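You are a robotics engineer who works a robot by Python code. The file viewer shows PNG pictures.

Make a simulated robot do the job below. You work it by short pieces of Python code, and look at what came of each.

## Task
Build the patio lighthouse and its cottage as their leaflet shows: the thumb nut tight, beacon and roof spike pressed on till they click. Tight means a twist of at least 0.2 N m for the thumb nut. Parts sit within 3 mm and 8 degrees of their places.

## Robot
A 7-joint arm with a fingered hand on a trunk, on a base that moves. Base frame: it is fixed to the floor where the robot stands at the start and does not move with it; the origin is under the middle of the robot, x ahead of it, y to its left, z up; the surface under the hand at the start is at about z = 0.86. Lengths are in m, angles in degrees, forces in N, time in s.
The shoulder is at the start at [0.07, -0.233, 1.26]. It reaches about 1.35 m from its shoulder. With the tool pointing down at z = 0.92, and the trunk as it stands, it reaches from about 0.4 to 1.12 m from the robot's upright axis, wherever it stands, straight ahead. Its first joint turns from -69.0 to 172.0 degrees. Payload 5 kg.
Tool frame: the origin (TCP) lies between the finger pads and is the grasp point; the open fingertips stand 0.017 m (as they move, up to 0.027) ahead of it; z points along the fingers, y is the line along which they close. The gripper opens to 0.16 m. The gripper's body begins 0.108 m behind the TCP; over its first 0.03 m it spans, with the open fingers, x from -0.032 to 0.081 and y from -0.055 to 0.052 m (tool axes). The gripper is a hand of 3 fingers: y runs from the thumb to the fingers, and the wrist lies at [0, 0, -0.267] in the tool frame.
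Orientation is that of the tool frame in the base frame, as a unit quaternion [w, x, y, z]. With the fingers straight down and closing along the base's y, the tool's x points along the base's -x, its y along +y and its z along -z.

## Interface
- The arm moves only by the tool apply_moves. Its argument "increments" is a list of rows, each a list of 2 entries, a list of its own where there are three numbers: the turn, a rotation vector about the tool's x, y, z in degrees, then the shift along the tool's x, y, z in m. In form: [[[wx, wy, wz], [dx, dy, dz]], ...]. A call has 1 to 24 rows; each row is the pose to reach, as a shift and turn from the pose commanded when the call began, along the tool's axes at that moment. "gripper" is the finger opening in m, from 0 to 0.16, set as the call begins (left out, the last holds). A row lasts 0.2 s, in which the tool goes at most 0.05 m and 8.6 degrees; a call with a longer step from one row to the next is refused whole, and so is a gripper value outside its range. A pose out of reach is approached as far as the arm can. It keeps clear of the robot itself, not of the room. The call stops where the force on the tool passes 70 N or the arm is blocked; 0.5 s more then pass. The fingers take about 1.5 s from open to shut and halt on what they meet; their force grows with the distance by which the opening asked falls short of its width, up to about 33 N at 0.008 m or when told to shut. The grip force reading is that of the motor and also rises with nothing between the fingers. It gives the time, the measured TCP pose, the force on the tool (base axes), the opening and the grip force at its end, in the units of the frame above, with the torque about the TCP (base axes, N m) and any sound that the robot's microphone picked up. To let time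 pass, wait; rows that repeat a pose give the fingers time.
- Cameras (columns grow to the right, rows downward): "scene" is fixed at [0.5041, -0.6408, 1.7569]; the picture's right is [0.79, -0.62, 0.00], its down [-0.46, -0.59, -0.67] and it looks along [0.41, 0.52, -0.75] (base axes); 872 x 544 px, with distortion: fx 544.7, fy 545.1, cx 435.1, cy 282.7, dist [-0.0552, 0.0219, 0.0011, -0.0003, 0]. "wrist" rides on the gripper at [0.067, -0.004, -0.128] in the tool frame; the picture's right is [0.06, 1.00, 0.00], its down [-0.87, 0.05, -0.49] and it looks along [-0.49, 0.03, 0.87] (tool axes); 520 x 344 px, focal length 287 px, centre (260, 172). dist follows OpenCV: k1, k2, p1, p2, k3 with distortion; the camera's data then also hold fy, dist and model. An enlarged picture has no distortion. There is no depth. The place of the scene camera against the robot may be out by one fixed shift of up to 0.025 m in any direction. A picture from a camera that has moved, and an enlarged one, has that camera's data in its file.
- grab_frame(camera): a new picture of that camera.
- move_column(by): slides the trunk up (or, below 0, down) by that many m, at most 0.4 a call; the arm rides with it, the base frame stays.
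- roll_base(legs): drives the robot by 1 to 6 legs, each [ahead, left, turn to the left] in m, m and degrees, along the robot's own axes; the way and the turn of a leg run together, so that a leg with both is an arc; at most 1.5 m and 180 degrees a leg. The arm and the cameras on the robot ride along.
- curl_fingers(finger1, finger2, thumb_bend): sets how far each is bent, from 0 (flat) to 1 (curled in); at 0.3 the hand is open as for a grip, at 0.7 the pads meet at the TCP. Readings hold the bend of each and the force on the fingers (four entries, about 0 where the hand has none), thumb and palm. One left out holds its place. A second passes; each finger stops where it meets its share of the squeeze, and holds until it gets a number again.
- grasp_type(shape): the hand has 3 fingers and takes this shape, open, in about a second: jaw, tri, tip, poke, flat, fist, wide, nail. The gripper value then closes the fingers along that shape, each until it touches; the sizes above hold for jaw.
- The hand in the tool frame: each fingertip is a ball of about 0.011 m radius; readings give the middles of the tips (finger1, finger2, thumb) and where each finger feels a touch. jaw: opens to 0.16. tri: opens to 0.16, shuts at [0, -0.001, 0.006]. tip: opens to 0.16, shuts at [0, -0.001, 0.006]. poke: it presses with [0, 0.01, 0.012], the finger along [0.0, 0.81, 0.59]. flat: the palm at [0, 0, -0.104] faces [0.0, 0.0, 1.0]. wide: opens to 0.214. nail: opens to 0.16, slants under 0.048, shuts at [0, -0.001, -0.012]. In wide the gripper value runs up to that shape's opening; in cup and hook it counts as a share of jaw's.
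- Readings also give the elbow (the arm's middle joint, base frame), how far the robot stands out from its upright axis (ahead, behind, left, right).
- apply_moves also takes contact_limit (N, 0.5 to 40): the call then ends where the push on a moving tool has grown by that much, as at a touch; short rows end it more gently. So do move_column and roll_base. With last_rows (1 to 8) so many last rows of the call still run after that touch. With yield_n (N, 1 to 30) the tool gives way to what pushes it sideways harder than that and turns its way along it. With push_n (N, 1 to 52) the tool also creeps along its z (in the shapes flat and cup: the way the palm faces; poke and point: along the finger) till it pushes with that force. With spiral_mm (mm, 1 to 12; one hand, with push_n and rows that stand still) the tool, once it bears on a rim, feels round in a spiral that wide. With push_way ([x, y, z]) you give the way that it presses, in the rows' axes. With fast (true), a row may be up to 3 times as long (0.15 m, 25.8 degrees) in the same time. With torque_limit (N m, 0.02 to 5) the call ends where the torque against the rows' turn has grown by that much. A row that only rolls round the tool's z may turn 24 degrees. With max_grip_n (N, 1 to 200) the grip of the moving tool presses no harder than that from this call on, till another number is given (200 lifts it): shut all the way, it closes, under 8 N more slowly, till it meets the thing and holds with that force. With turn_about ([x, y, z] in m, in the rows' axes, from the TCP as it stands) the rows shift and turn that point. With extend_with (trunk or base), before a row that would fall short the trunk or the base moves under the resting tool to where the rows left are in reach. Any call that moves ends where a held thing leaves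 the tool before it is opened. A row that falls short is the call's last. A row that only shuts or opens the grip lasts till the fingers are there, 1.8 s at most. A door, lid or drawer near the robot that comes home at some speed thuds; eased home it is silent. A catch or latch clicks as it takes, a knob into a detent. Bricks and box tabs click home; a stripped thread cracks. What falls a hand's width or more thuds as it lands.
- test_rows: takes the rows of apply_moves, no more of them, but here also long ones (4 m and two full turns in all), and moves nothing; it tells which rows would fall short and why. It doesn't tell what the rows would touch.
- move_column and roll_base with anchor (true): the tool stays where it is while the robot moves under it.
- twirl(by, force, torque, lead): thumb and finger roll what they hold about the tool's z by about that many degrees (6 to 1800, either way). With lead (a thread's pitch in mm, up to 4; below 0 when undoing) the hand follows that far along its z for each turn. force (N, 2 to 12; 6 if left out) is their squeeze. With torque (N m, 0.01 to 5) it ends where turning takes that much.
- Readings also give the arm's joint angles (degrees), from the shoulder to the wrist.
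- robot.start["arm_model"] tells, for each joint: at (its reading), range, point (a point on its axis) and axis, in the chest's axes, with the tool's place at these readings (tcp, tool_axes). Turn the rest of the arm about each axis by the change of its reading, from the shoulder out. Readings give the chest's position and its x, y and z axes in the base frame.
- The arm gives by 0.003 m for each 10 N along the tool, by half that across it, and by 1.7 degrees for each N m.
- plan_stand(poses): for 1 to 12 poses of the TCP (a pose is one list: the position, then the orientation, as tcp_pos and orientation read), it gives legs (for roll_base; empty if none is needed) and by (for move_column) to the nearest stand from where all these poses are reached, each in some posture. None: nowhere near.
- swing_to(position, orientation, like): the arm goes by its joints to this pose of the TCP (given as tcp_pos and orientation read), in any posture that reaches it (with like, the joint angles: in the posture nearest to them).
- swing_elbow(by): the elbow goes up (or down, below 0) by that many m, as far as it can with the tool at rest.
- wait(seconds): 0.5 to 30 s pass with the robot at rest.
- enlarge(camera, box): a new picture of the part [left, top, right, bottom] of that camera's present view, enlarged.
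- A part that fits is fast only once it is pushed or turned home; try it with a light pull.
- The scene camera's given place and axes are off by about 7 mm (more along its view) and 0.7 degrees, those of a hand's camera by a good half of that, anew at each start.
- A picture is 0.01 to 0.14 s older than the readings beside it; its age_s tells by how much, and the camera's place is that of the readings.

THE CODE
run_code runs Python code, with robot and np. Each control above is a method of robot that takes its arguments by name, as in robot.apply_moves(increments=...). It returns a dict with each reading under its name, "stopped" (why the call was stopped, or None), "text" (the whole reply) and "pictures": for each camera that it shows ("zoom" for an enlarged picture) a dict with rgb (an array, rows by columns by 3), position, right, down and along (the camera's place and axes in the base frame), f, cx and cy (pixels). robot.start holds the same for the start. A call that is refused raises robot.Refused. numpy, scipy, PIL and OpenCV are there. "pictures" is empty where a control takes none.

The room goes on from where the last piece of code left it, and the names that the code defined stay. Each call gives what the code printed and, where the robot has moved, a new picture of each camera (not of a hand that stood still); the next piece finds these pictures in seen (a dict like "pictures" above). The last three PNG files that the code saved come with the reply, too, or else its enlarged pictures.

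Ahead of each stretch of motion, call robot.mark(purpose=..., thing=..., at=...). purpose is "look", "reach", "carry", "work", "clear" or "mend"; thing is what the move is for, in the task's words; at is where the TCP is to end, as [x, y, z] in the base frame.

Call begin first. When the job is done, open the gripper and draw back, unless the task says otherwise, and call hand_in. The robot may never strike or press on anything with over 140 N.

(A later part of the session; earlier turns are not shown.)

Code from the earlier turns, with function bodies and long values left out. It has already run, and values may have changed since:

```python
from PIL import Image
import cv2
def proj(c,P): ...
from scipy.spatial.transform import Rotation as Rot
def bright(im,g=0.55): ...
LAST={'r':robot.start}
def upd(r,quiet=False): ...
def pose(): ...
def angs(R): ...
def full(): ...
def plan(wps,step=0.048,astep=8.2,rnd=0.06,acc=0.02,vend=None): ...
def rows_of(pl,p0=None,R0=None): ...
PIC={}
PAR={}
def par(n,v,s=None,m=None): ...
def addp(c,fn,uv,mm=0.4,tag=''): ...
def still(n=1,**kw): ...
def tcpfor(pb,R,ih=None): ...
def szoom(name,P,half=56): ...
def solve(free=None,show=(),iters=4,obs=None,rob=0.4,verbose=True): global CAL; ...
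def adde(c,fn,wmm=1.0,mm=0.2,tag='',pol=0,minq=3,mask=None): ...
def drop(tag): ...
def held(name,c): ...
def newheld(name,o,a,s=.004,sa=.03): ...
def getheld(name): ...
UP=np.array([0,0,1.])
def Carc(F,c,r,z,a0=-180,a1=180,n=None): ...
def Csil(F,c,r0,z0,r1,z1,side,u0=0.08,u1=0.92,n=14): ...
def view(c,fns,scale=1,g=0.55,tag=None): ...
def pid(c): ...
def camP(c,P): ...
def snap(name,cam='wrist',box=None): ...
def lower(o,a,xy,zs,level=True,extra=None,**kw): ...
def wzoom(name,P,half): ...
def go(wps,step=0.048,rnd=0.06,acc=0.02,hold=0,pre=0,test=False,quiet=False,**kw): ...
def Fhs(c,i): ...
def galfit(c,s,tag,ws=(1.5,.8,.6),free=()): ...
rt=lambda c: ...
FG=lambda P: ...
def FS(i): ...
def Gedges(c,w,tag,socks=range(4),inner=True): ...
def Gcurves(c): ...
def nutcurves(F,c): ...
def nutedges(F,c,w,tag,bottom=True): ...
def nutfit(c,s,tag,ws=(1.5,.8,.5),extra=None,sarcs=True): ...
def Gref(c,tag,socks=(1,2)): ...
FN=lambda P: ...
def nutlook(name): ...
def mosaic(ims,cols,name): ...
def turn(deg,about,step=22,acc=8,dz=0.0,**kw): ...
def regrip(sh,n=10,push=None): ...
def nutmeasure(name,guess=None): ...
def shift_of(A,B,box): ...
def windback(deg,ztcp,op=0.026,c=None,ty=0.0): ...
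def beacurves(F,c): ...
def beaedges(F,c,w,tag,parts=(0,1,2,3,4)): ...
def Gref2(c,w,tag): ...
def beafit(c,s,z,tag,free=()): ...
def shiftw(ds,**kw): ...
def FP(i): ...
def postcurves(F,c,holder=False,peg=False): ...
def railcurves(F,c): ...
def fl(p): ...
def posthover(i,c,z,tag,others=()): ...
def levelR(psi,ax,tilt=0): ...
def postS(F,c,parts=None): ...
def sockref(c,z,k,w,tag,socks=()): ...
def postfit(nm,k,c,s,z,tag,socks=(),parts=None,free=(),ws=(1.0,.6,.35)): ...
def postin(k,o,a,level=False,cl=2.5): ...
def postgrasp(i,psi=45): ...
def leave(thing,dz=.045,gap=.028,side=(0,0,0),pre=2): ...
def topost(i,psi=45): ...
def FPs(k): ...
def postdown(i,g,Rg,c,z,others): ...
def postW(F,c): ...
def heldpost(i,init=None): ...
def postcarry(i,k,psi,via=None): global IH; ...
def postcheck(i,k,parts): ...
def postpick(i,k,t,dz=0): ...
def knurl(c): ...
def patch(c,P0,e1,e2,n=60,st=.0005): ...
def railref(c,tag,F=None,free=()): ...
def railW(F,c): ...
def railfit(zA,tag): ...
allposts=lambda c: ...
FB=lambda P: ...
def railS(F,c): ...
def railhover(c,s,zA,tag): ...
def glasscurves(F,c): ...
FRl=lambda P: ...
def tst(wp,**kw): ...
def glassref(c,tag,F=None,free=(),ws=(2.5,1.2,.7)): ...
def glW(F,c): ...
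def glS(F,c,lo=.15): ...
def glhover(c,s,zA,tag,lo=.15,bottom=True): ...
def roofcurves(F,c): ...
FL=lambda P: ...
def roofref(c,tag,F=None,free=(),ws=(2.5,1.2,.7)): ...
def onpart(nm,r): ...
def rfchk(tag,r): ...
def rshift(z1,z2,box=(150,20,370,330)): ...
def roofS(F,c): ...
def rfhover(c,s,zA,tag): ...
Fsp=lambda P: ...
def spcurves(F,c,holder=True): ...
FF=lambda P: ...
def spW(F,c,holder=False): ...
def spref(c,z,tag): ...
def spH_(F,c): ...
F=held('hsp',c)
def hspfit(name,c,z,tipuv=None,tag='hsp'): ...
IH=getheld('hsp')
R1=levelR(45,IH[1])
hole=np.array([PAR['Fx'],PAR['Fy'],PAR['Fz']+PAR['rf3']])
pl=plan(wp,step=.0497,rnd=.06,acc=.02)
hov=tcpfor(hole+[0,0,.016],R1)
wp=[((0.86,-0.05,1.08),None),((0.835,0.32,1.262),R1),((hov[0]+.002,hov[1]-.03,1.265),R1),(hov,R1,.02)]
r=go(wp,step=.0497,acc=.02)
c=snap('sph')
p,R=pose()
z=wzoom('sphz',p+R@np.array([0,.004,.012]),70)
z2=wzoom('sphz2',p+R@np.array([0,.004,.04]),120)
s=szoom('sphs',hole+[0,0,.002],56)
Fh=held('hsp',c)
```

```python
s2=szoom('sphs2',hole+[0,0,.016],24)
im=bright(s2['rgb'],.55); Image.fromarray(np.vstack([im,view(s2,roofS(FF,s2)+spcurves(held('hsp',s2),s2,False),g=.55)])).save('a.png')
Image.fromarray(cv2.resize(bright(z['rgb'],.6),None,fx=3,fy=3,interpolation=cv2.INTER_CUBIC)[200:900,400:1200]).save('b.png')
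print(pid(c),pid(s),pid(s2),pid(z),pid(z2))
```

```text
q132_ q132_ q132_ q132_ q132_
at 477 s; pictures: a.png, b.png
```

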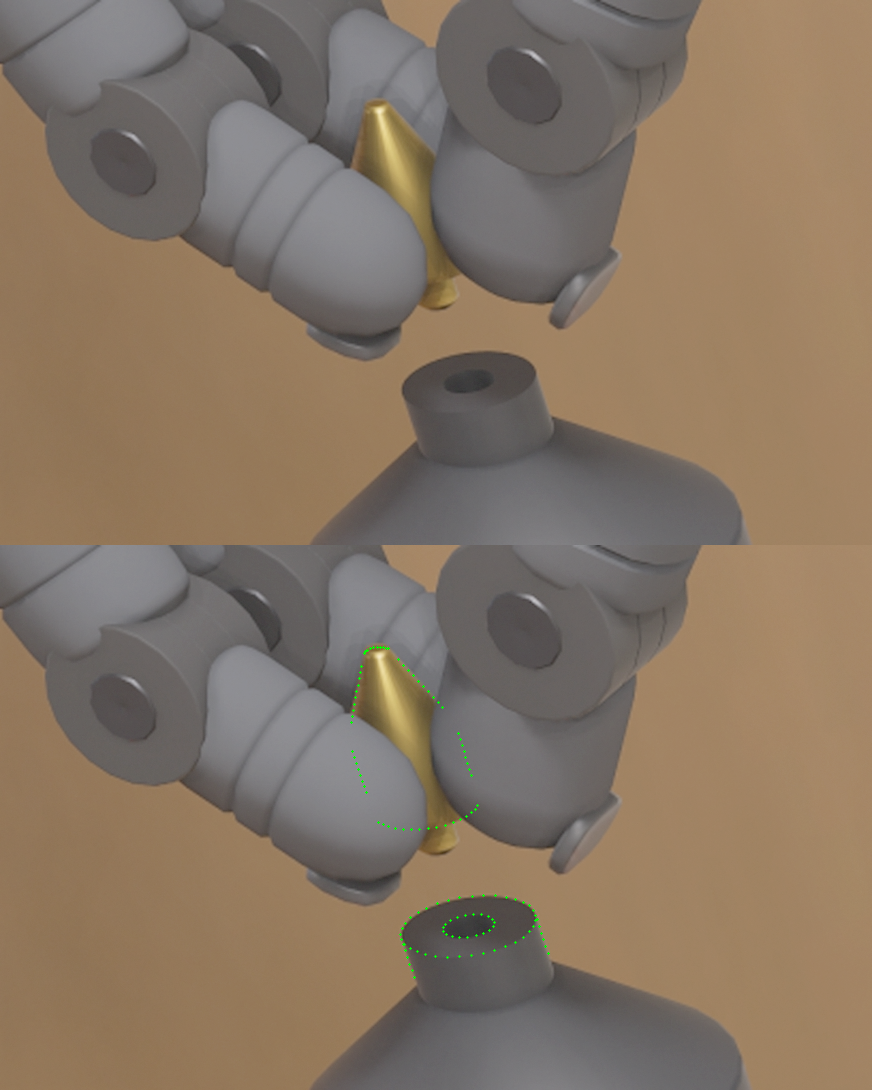

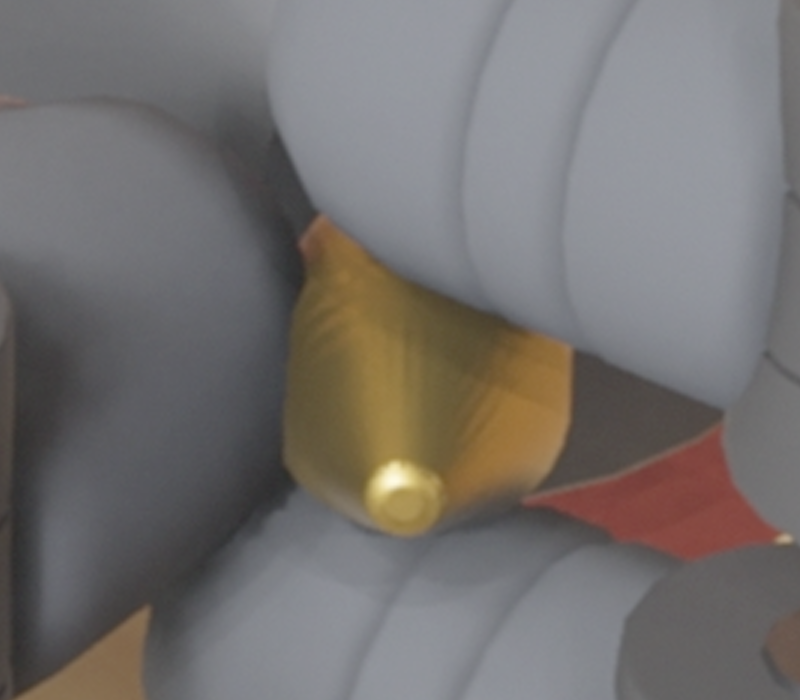

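```python
o,a=getheld('hsp'); newheld('hs2',o,a,s=.001,sa=.04); par('pgz',-.005,.002); par('pgr',.0028,.0005)
def spS(F,c): return [Csil(F,c,'spr','sp1','spt','spH',1,.35,.9,n=10),Csil(F,c,'spr','sp1','spt','spH',-1,.35,.9,n=10),Carc(F,c,'spt','spH',110,250,n=10),Carc(F,c,'pgr','pgz',-50,80,n=12)]
def hoverfit(name,c,z,z2,s2,tipuv,tag,free=()):
    F=held(name,c)
    for w in (.9,.6,.3):
        drop(tag)
        if tipuv is not None: addp(z,lambda P:(lambda o,a:o+a*P['spT'])(*F(P)),tipuv,mm=.1,tag=tag+'p')
        adde(z,Carc(F,z,'spr','sp1',122,155,n=8),w,tag=tag+'a',minq=1.5); adde(z,Carc(F,z,'spr','sp1',225,260,n=8),w,tag=tag+'b',minq=1.5)
        adde(z,Csil(F,z,'spr',0,'spr','sp1',-1,.6,.98,n=6),w,tag=tag+'c',minq=1.5)
        adde(z,Carc(F,z,'spr',0,55,66,n=6),w,tag=tag+'d',minq=1.5)
        for j,f in enumerate(spS(F,s2)): adde(s2,f,w,mm=.1,tag=tag+'s%d'%j,minq=1.5)
        for j,f in enumerate(roofS(FF,s2)[2:]): adde(s2,f,w,mm=.1,tag=tag+'r%d'%j,minq=1.5)
        adde(z2,Carc(FF,z2,'rfR','rf0',-60,60),w,mm=.1,tag=tag+'w0',minq=1.5)
        adde(z2,Carc(FF,z2,'rfR','rf1',-95,-65,n=10),w,mm=.1,tag=tag+'w1',minq=1.5); adde(z2,Carc(FF,z2,'rfR','rf1',65,85,n=10),w,mm=.1,tag=tag+'w2',minq=1.5)
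        adde(z,Carc(FF,z,'rfR','rf1',-165,-140,n=10),w,mm=.1,tag=tag+'w3',minq=1.5)
        solve(free=[name,pid(c)]+list(free),show=[name,pid(c)]+list(free) if w<.5 else (),verbose=w<.5)
    o,a=F(PAR); hole=np.array([PAR['Fx'],PAR['Fy'],PAR['Fz']+PAR['rf3']]); print('shoulder-hole',((o-hole)*1e3).round(2),'peg-hole',((o+a*PAR['pgz']-hole)*1e3).round(2),'axis',a.round(3))
    mosaic([view(z,spH_(F,z)+roofcurves(FF,z)+[Carc(FF,z,'rfR','rf1',-165,-140,n=10)],scale=1.65,g=.5),view(s2,roofS(FF,s2)+spS(F,s2),g=.6),view(z2,roofcurves(FF,z2),scale=1.65,g=.5)],2,'a.png')
    return o,a
o,a=hoverfit('hs2',c,z,z2,s2,((404+400+.5)/3-.5,(497+200+.5)/3-.5),'hs2',free=['pgz','pgr'])
```

```text
bad: p1sw3:0.61
pgr=0.0039(0.0) q132_0=0.0004(0.1) q132_1=0.0005(0.1) q132_2=-0.0005(0.2) q132_3=0.0004(1.2) q132_4=0.0016(1.0) q132_5=-0.0000(1.2) hs2x=0.0003(0.2) hs2y=0.0055(0.1) hs2z=0.0124(0.2) hs2a=0.0705(10.2) hs2b=-0.0735(6.0) pgz=-0.0047(0.1)
shoulder-hole [-0.92  0.35 17.31] peg-hole [-1.08  0.36 12.56] axis [ 0.032 -0.004  0.999]
at 477 s; pictures: a.png
```

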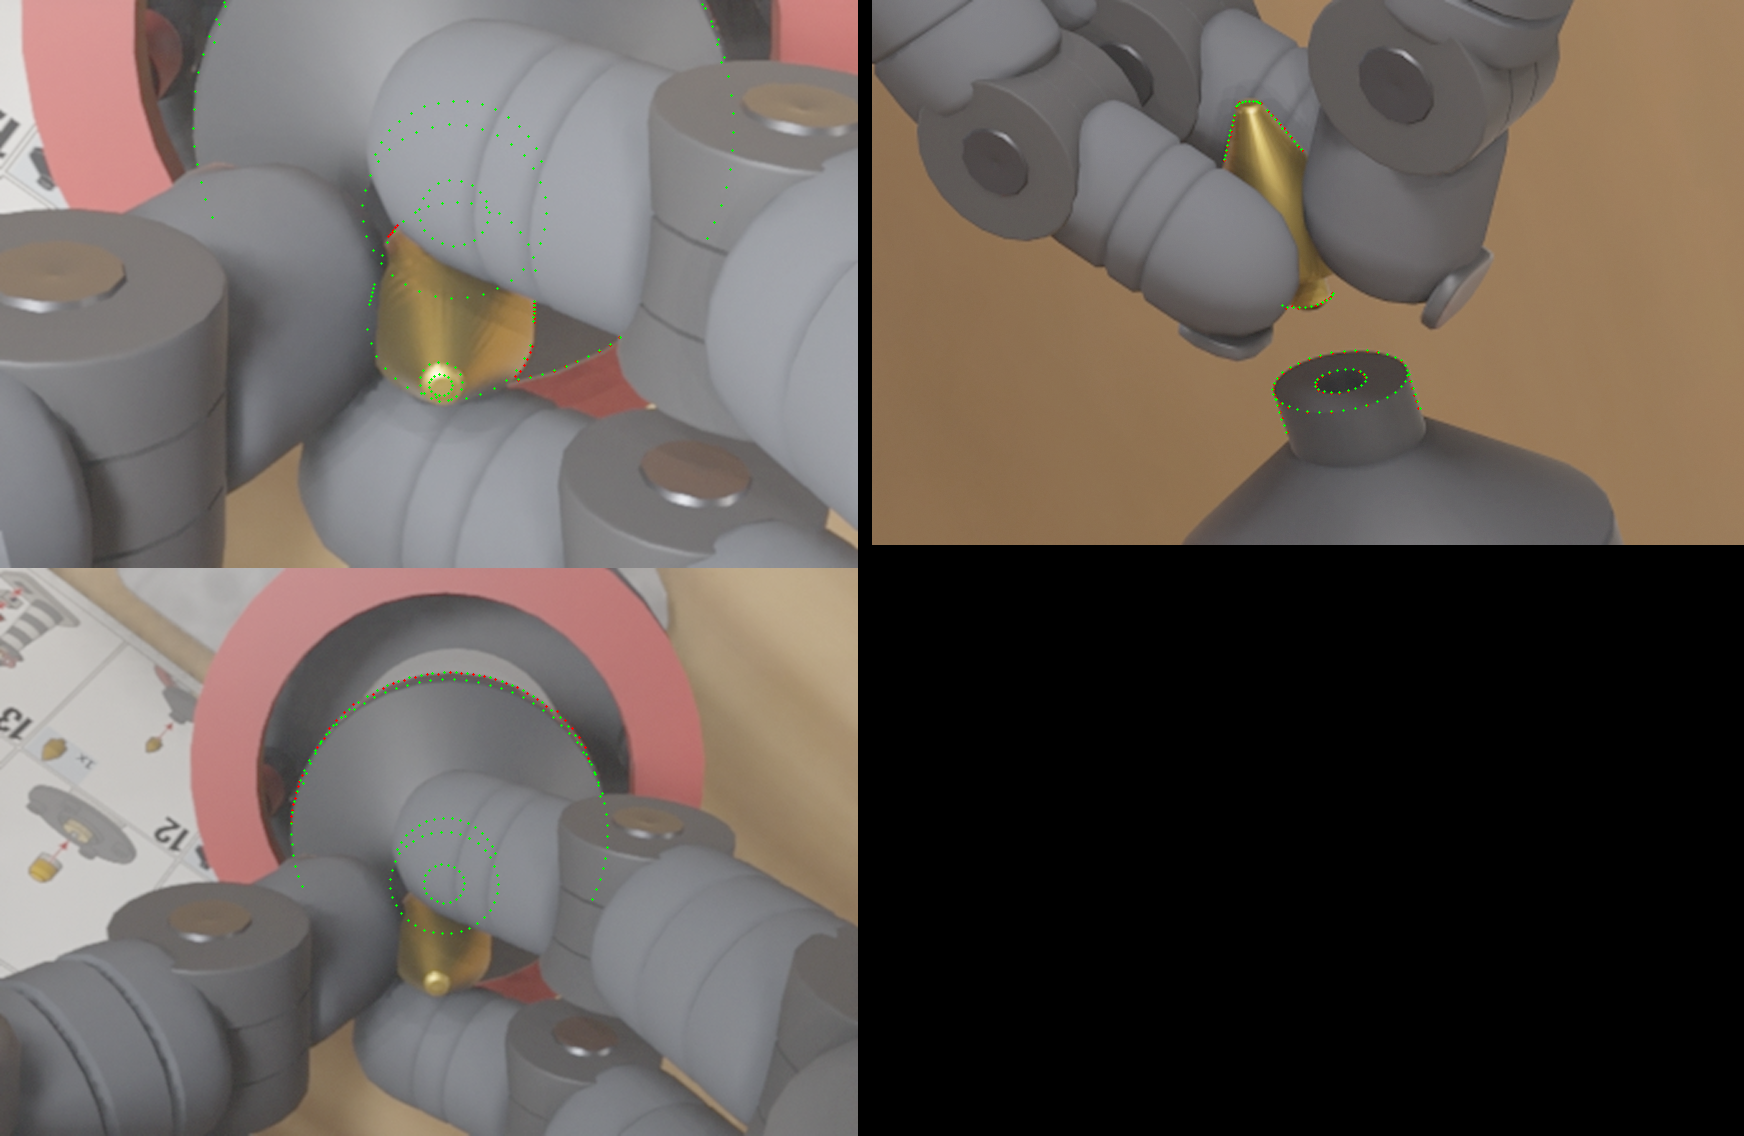

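```python
r=lower(o,a,hole[:2],[hole[2]+.013,hole[2]+.0095,hole[2]+.008]); print(r['fingertips'],r['finger forces'])
def hoverpics(n):
    c=snap(n); p,R=pose(); z=wzoom(n+'z',p+R@np.array([0,.004,.012]),70); z2=wzoom(n+'z2',p+R@np.array([0,.004,.04]),120); s2=szoom(n+'s2',hole+[0,0,.012],24); return c,z,z2,s2
c,z,z2,s2=hoverpics('spi')
def tipfind(z,name,c):
    o,a=held(name,c)(PAR); u,v=proj(camP(z,PAR),o+a*PAR['spT']); im=z['rgb'].astype(float).sum(2); y0,x0=int(v)-25,int(u)-25; w=cv2.GaussianBlur(im,(0,0),1)[y0:y0+51,x0:x0+51]
    ref=PIC['sphz']['rgb'].astype(np.float32); uu,vv=(404+400+.5)/3-.5,(497+200+.5)/3-.5; T=cv2.getRectSubPix(ref,(29,29),(uu,vv))
    M=cv2.matchTemplate(z['rgb'].astype(np.float32)[y0-14:y0+65,x0-14:x0+65],T,cv2.TM_CCOEFF_NORMED); j,i=np.unravel_index(M.argmax(),M.shape)
    di=.5*(M[j,i-1]-M[j,i+1])/(M[j,i-1]-2*M[j,i]+M[j,i+1]); dj=.5*(M[j-1,i]-M[j+1,i])/(M[j-1,i]-2*M[j,i]+M[j+1,i]); print('tip',x0+i+di,y0+j+dj,M.max(),'pred',u,v)
    return (x0+i+di,y0+j+dj)
o_,a_=getheld('hs2'); newheld('hs3',o_,a_,s=.0007,sa=.03)
o,a=hoverfit('hs3',c,z,z2,s2,tipfind(z,'hs3',c),'hs3')
Image.fromarray(cv2.resize(bright(s2['rgb'],.55)[120:420,300:600],None,fx=3,fy=3,interpolation=cv2.INTER_CUBIC)).save('b.png')
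```

```text
t 478.6 p [0.8156, 0.4912, 1.2335] ytr [44.76 -3.77  4.65] F [-0.6, 0.0, -0.6] M [-0.01, 0.0, -0.01] gap 0.0095 gf 6.5 q [132.4, -5.5, -118.3, 85.4, -68.9, 44.8, 52.3]
   | touch: [[0.0072, 0.0061, 0.0051], [-0.0071, 0.0043, 0.0029], [-0.0007, -0.0019, 0.0037]]
[[0.015, 0.0081, 0.0052], [-0.0152, 0.0047, 0.0029], [0.0005, -0.0103, 0.0055]] [4.3, 3.3, 0.0, 0.1, 5.4, 0.1]
tip 267.858187392354 232.0346100963652 0.9967754 pred 266.64262572119605 232.9717304700581
bad: 
q133_0=0.0003(0.1) q133_1=0.0003(0.1) q133_2=0.0001(0.2) q133_3=0.0003(1.2) q133_4=0.0013(1.1) q133_5=0.0000(1.2) hs3x=0.0001(0.2) hs3y=0.0054(0.1) hs3z=0.0123(0.2) hs3a=0.0757(8.4) hs3b=-0.0672(6.2)
shoulder-hole [ 0.41 -0.08  7.8 ] peg-hole [ 0.47 -0.1   3.05] axis [-0.014  0.004  1.   ]
at 479 s; pictures: scene, wrist, a.png, b.png
```

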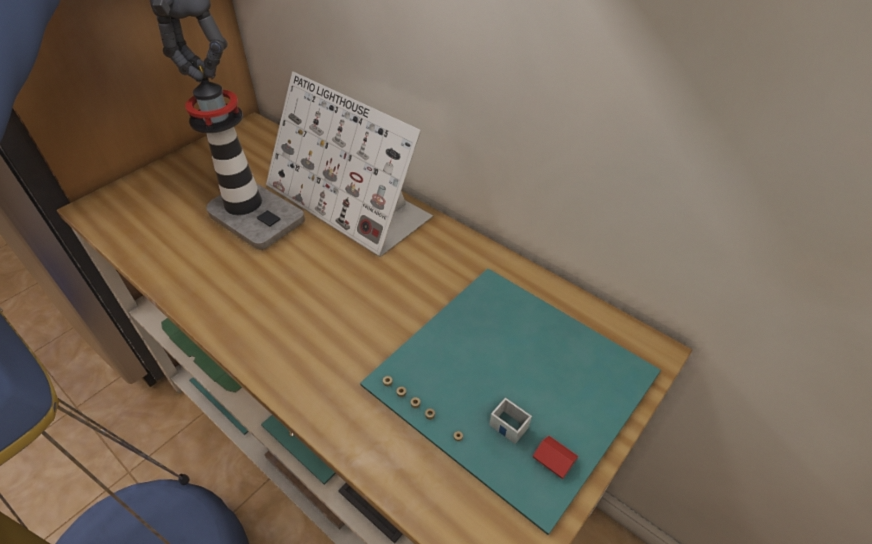

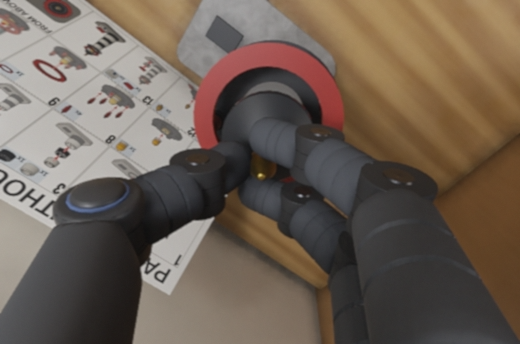

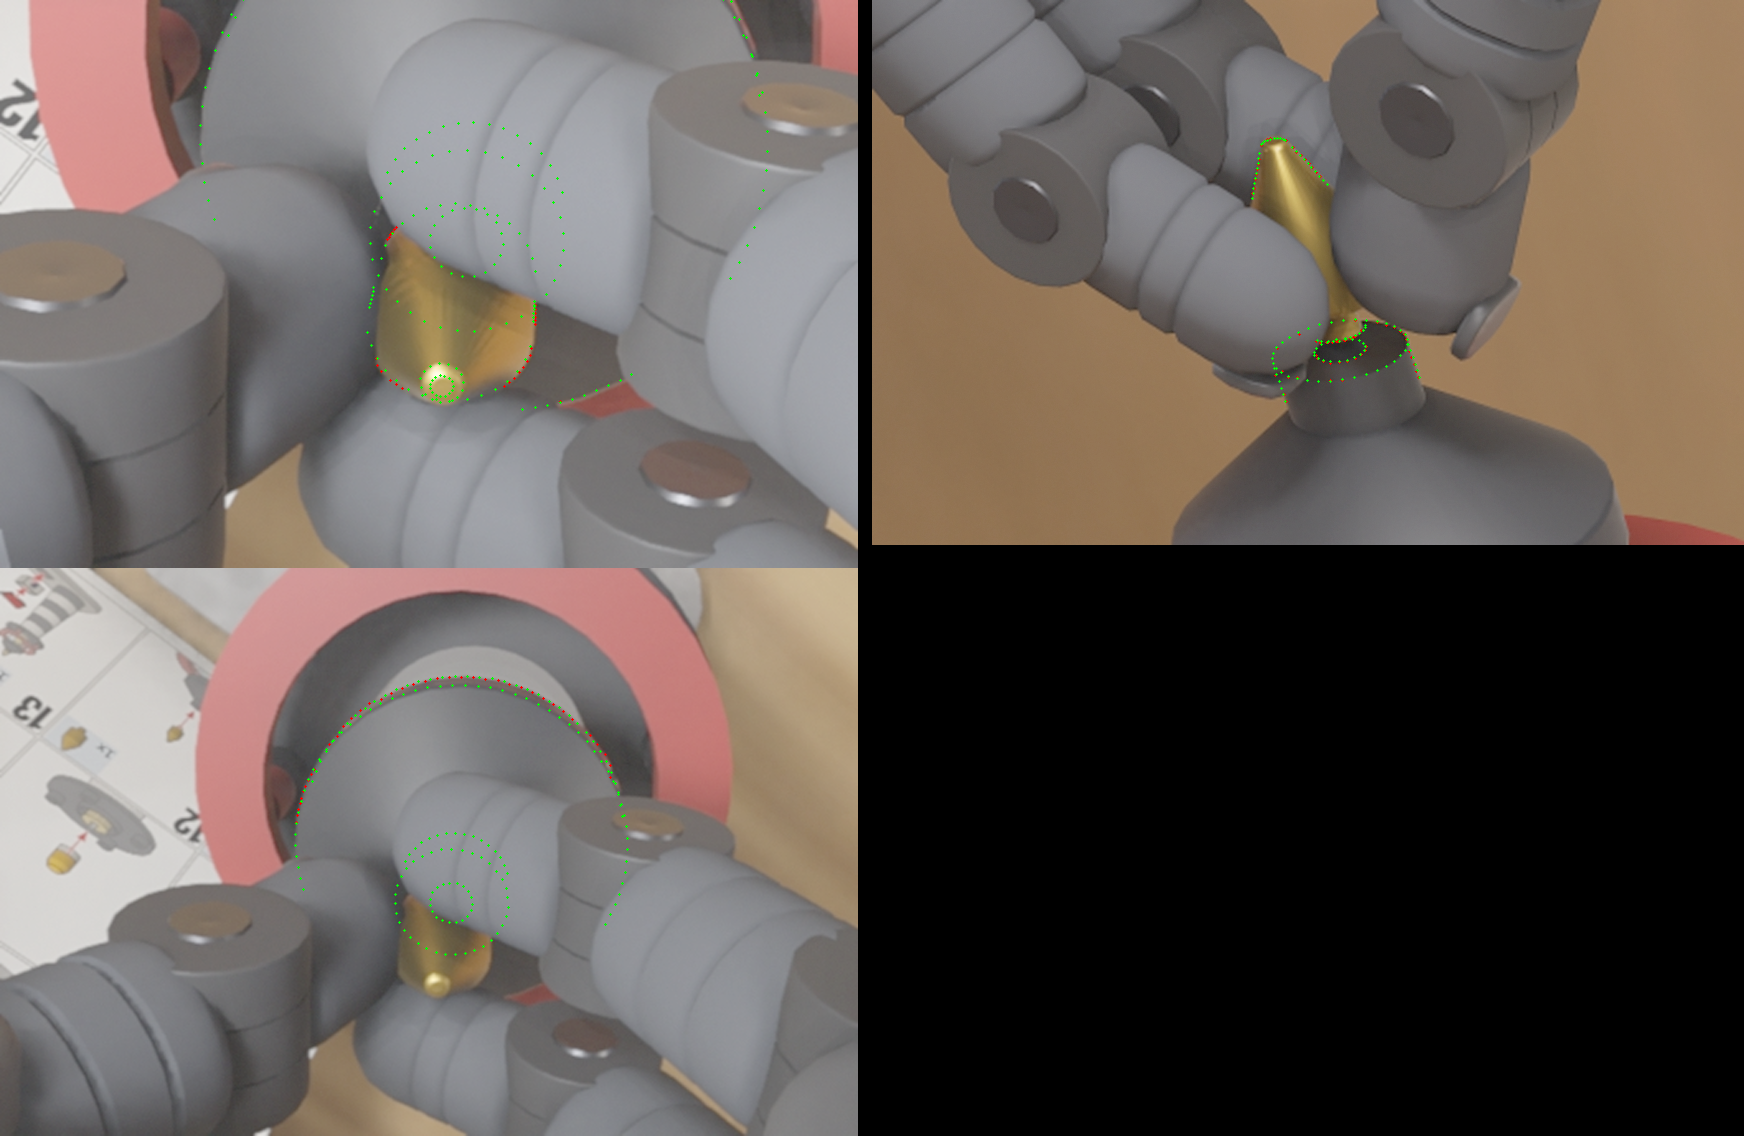

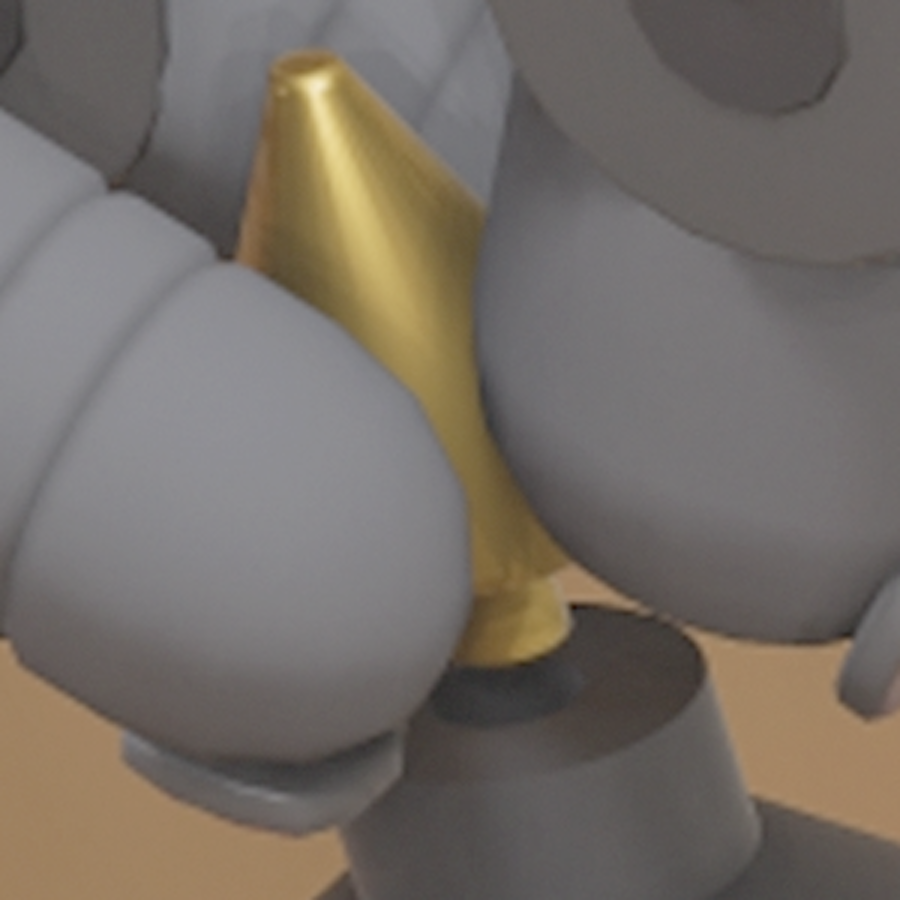

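```python
robot.mark(purpose='work',thing='roof spike',at=[0.815,0.4913,1.2255])
d=np.array([-.00055,.0001,0])
r=shiftw([d+[0,0,-h] for h in (.0006,.002,.0035,.005,.0065,.008)],contact_limit=2.0); print(r['fingertips'],r['finger forces'],r.get('touch'))
c,z,z2,s2=hoverpics('spj')
o_,a_=getheld('hs3'); newheld('hs4',o_,a_,s=.001,sa=.04)
F=held('hs4',c)
mosaic([view(z,spH_(F,z)+roofcurves(FF,z),scale=1.65,g=.5),view(s2,roofS(FF,s2)+spS(F,s2),g=.6)],2,'a.png')
Image.fromarray(cv2.resize(bright(s2['rgb'],.55)[150:450,300:600],None,fx=3,fy=3,interpolation=cv2.INTER_CUBIC)).save('b.png')
print(F(PAR)[0]-hole)
```

```text
t 480.5 p [0.8144, 0.4913, 1.2279] ytr [45.02 -3.93  4.7 ] F [0.7, 0.7, -0.6] M [-0.01, -0.01, 0.01] gap 0.009 gf 6.3 q [132.3, -5.5, -118.7, 86.1, -68.0, 44.5, 53.1]
   | touch: [[0.0077, 0.0059, 0.0047], [-0.0074, 0.004, 0.0025], [0.0006, -0.0011, 0.0036]]
   | stopped in row 6: the force on the tool changed by as much as was asked; the commanded pose now lies on the row's line, as far along as the tool got
[[0.015, 0.0081, 0.0052], [-0.0153, 0.0027, 0.0035], [0.0005, -0.0103, 0.0055]] [4.6, 3.4, 0.0, 0.0, 5.4, 0.1] [[0.0077, 0.0059, 0.0047], [-0.0074, 0.004, 0.0025], [0.0006, -0.0011, 0.0036]]
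[-0.0012 -0.0005  0.0016]
at 481 s; pictures: scene, wrist, a.png, b.png
```

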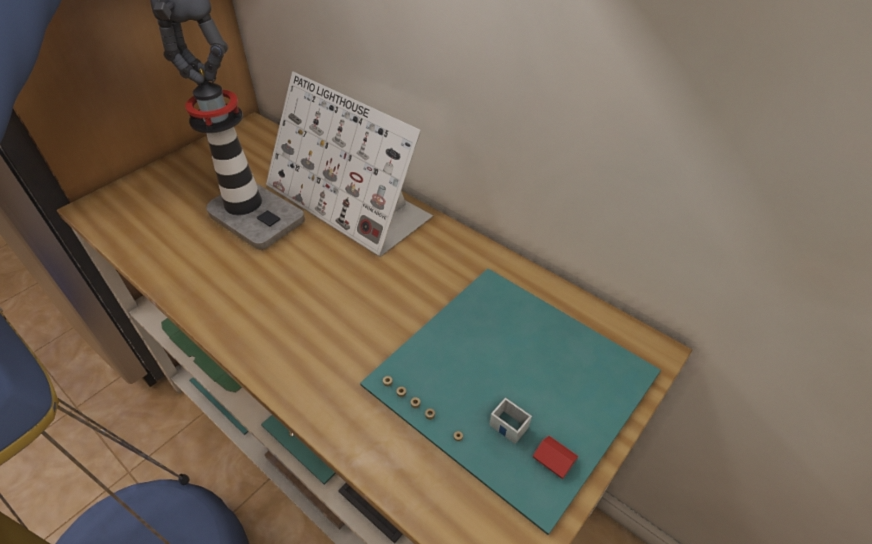

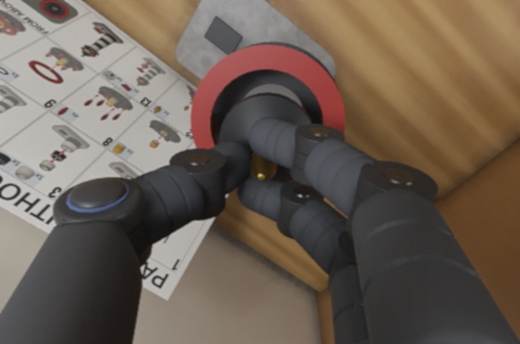

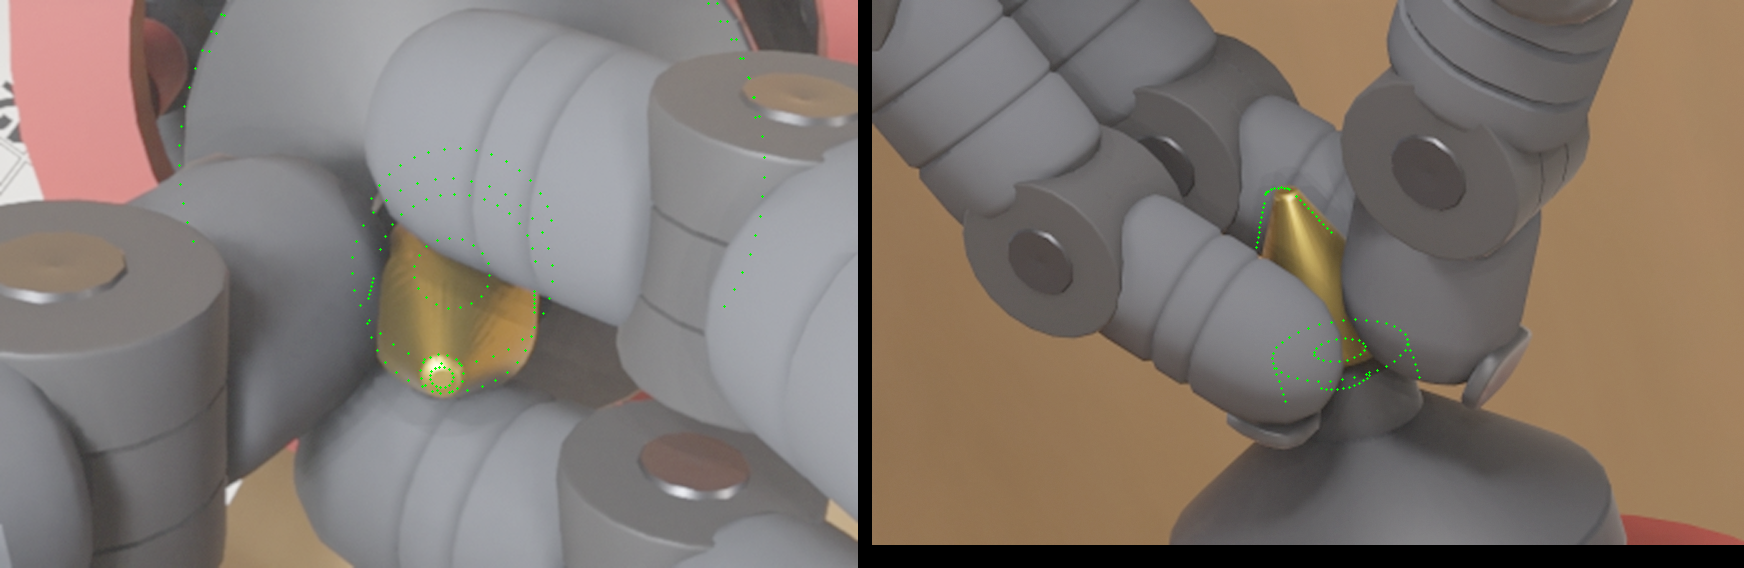

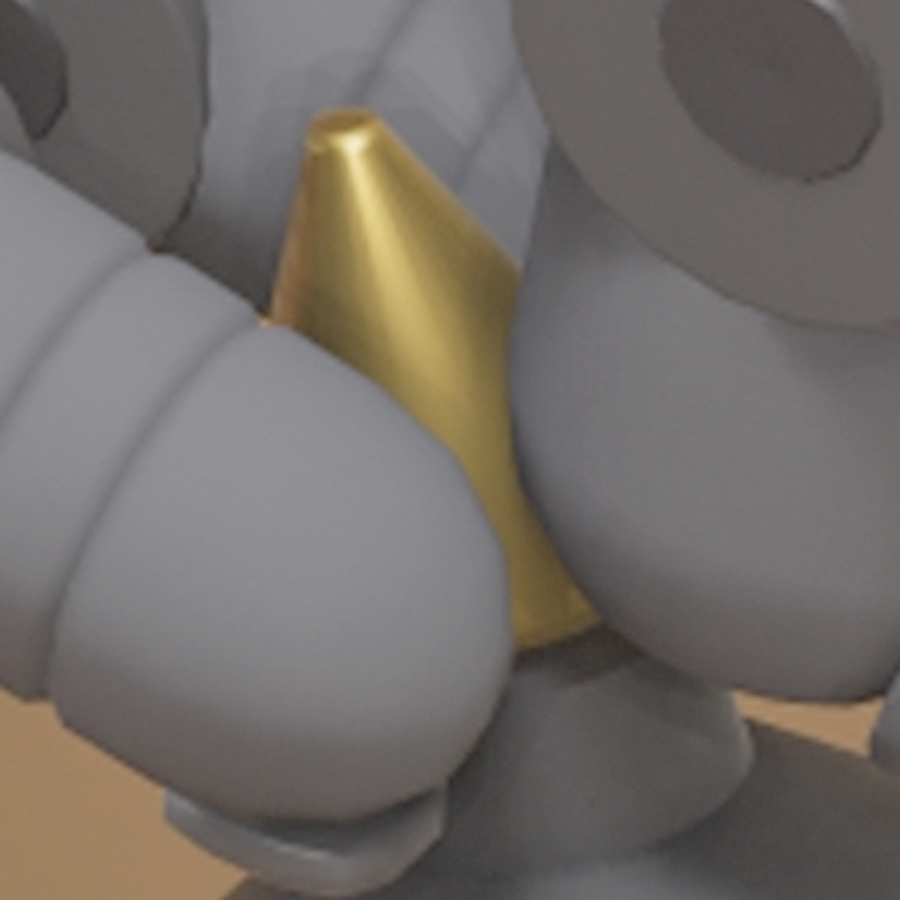

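```python
o,a=hoverfit('hs4',c,z,z2,s2,tipfind(z,'hs4',c),'hs4')
p,R=pose(); pw=[float(v) for v in R.T@np.array([0,0,-1.])]
r=still(6,push_n=12,push_way=pw); full()
c,z,z2,s2=hoverpics('spk')
o_,a_=getheld('hs4'); newheld('hs5',o_,a_,s=.001,sa=.04)
F=held('hs5',c)
mosaic([view(z,spH_(F,z)+roofcurves(FF,z),scale=1.65,g=.5),view(s2,roofS(FF,s2)+spS(F,s2),g=.6)],2,'a.png')
Image.fromarray(cv2.resize(bright(s2['rgb'],.55)[150:450,300:600],None,fx=3,fy=3,interpolation=cv2.INTER_CUBIC)).save('b.png')
print(F(PAR)[0]-hole)
```

```text
tip 267.5148545205593 227.22005838155746 0.98544705 pred 267.1758104314589 228.24929690154423
bad: 
q134_0=0.0012(0.1) q134_1=0.0005(0.1) q134_2=-0.0003(0.2) q134_3=0.0002(1.2) q134_4=-0.0003(1.1) q134_5=-0.0000(1.2) hs4x=-0.0007(0.3) hs4y=0.0060(0.1) hs4z=0.0124(0.3) hs4a=0.1129(10.8) hs4b=-0.0932(6.8)
shoulder-hole [0.17 0.99 1.03] peg-hole [ 0.28  1.19 -3.71] axis [-0.023 -0.041  0.999]
t 482.2 p [0.8137, 0.4927, 1.2238] ytr [44.76 -3.77  4.65] F [0.8, 1.3, 12.9] M [0.0, 0.12, -0.12] gap 0.0097 gf 12.7 q [132.0, -5.5, -118.6, 86.0, -67.9, 44.3, 53.3]
   | mean force: [1.11, -0.15, 9.73]
   | touch: [[0.0093, 0.006, 0.0108], [-0.0092, 0.0073, 0.0099], -]
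clock: 482.2
tcp_pos: [0.8137, 0.4927, 1.2238]
orientation: [-0.015, -0.379, 0.924, -0.05]
wrist_force: [0.8, 1.3, 12.9]
mean force: [1.11, -0.15, 9.73]
wrist_torque: [0.0, 0.12, -0.12]
finger_gap: 0.0097
grasp_force: 12.7
shape: fingers
bend: [0.71, 0.72, 0.7]
finger forces: [14.3, 11.0, 0.0, 0.0, 0.0, 0.1]
fingertips: [[0.0153, 0.0062, 0.0047], [-0.015, 0.0052, 0.0031], [-0.0002, -0.0116, 0.0053]]
touch: [[0.0093, 0.006, 0.0108], [-0.0092, 0.0073, 0.0099], -]
joint angles: [132.0, -5.5, -118.6, 86.0, -67.9, 44.3, 53.3]
elbow: [0.6541, 0.1184, 1.6897]
joints allow a turn about the tool's z of: [120.0, -130.0]
trunk travel left (down, up): [-0.72, 0.22]
robot x, y, heading: [0.143, 0.1704, 10.9]
stands out: [0.779, 0.28, 0.28, 0.31]
chest position: [0.1464, 0.1703, 1.3292]
chest axes: [[0.9817, 0.1903, -0.0037], [-0.1903, 0.9817, 0.0009], [0.0038, -0.0002, 1.0]]
[-0.0017  0.001  -0.0009]
at 482 s; pictures: scene, wrist, a.png, b.png
```

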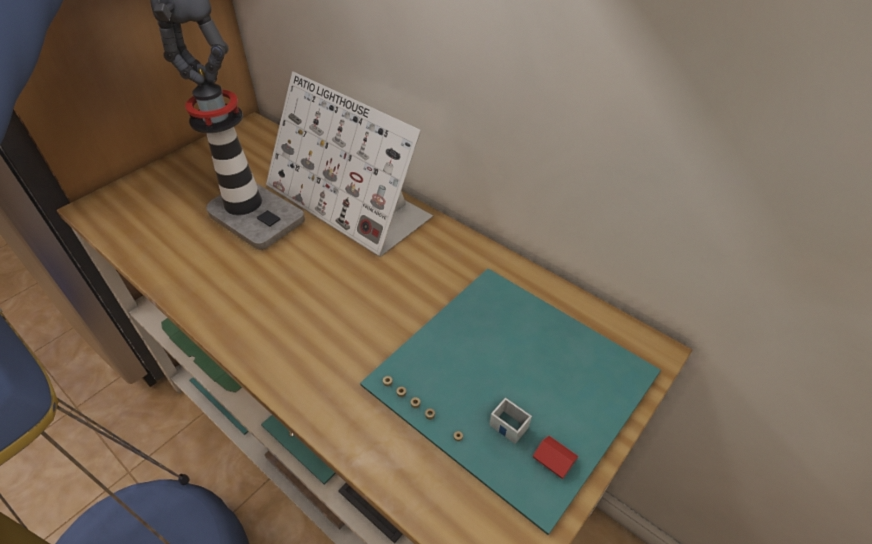

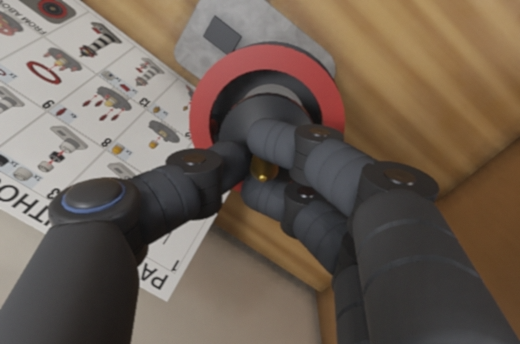

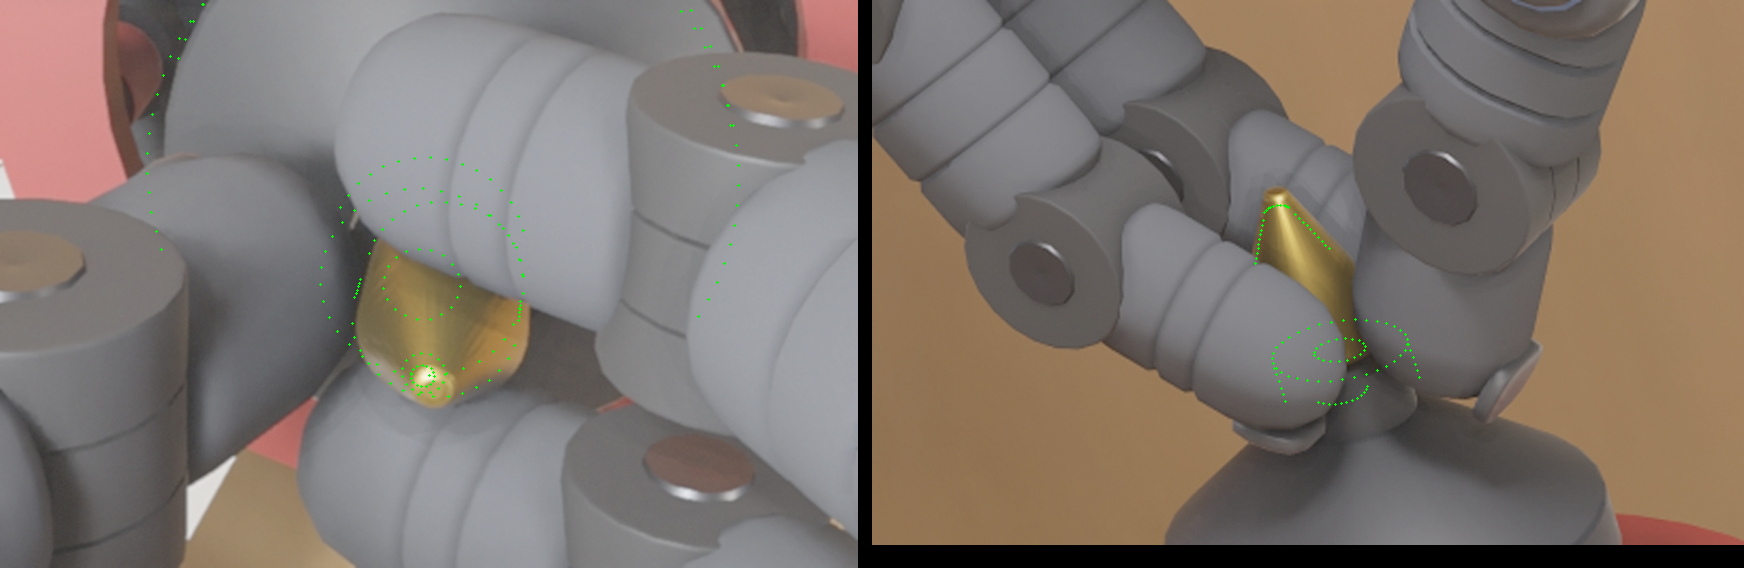

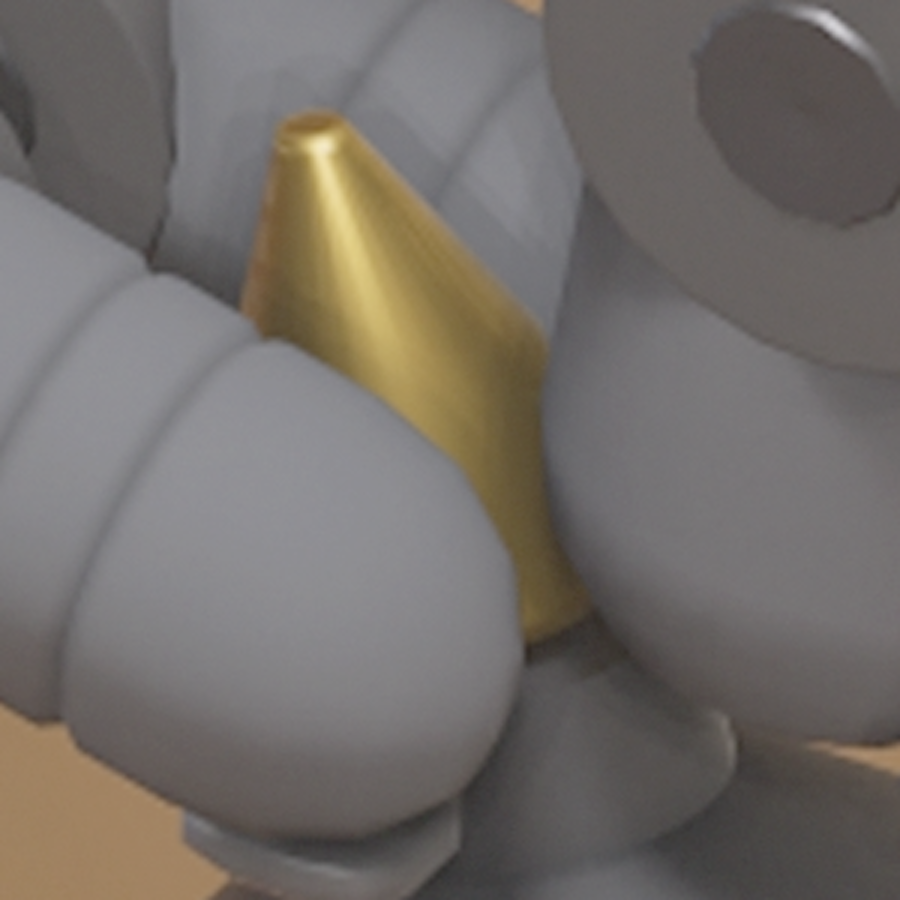

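```python
p,R=pose(); tips=np.array(LAST['r']['fingertips']); print(tips)
def rollplan(phi,n,k=.005):
    p,R=pose(); tips=np.array(LAST['r']['fingertips']); C=p+R@((tips[0]+tips[1])/2)
    e=R[:,0]*[1,1,0]; e/=np.linalg.norm(e); yh=np.cross(e,UP); yh*=np.sign(yh@R[:,1])
    pl=[]
    for f in np.linspace(0,phi,n+1)[1:]:
        D=Rot.from_rotvec(-np.radians(f)*e).as_matrix(); pl.append((C-k*np.radians(f)*yh+D@(p-C),D@R))
    return pl
pl=rollplan(25,6); print(pl[-1][0],pl[-1][1].T@UP); print(robot.test_rows(increments=rows_of(pl))['text'][:300])
up_=[(pl[-1][0]+[0,0,.04],pl[-1][1])]; print(robot.test_rows(increments=rows_of(pl+up_))['text'][:300])
for th in [(0,-.092,.005),(0,-.075,.012),(0,-.05,.016)]:
    w=pl[-1][0]+pl[-1][1]@np.array(th); print(w.round(3),np.hypot(*(w[:2]-hole[:2])).round(3))
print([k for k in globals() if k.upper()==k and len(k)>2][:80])
```

```text
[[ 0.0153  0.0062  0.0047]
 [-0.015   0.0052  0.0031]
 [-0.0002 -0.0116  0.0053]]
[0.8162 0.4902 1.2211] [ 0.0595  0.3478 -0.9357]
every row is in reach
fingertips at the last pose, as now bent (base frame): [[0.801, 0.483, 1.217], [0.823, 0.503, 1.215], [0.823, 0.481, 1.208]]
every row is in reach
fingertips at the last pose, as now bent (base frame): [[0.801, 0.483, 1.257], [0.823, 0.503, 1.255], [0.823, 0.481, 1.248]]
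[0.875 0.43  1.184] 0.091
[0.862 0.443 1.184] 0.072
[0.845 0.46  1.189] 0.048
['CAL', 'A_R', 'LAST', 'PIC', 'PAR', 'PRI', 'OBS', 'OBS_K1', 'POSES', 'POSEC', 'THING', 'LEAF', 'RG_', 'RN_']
at 482 s; pictures: scene, wrist
```

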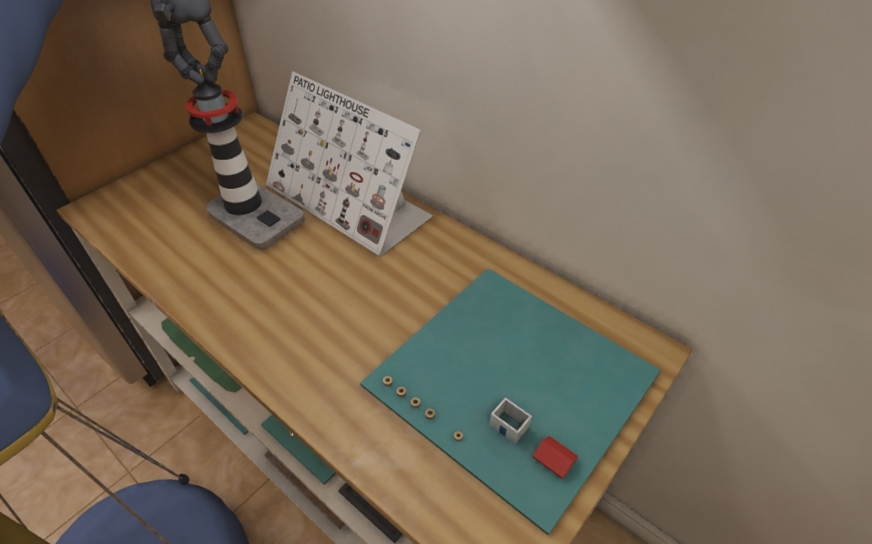

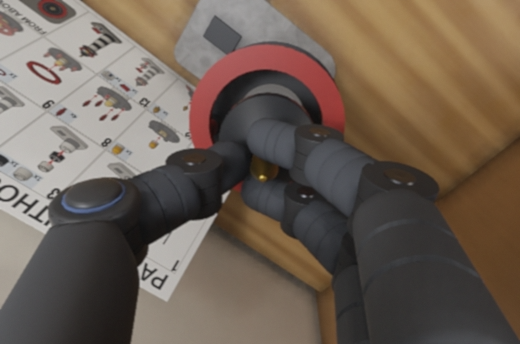

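```python
robot.mark(purpose='mend',thing='roof spike',at=[0.8162,0.4902,1.2211])
r=upd(robot.curl_fingers(thumb_bend=.35)); print(r['fingertips'],r['finger forces'],r['bend'])
def st(n):
    global c,z,z2,s2,s
    c,z,z2,s2=hoverpics(n); s=szoom(n+'s',hole+[0,0,-.025],56)
    Fs=lambda P:(hole+[0,0,.001],UP)
    mosaic([view(z,roofcurves(FF,z)+spH_(Fs,z),scale=1.65,g=.5),view(s2,roofS(FF,s2)+spS(Fs,s2)[:3],g=.6),view(z2,roofcurves(FF,z2),scale=1.65,g=.5),view(s,roofS(FF,s)+glasscurves(FL,s),g=.6)],2,'a.png')
st('spm')
```

```text
t 483.5 p [0.8154, 0.4892, 1.2263] ytr [44.75 -3.67  4.69] F [2.9, -0.7, 14.7] M [0.06, 0.07, -0.04] gap 0.047 gf 10.7 q [132.0, -5.4, -118.6, 86.0, -67.9, 44.2, 53.3]
   | mean force: [1.56, 0.24, 13.77]
   | touch: [[0.0093, 0.008, 0.0115], [-0.0092, 0.009, 0.0115], -]
[[0.0155, 0.009, 0.0055], [-0.014, 0.0072, 0.0031], [-0.0008, -0.051, 0.0108]] [11.7, 9.9, 0.1, 0.1, 0.0, 0.0] [0.71, 0.72, 0.59]
at 483 s; pictures: scene, wrist, a.png
```

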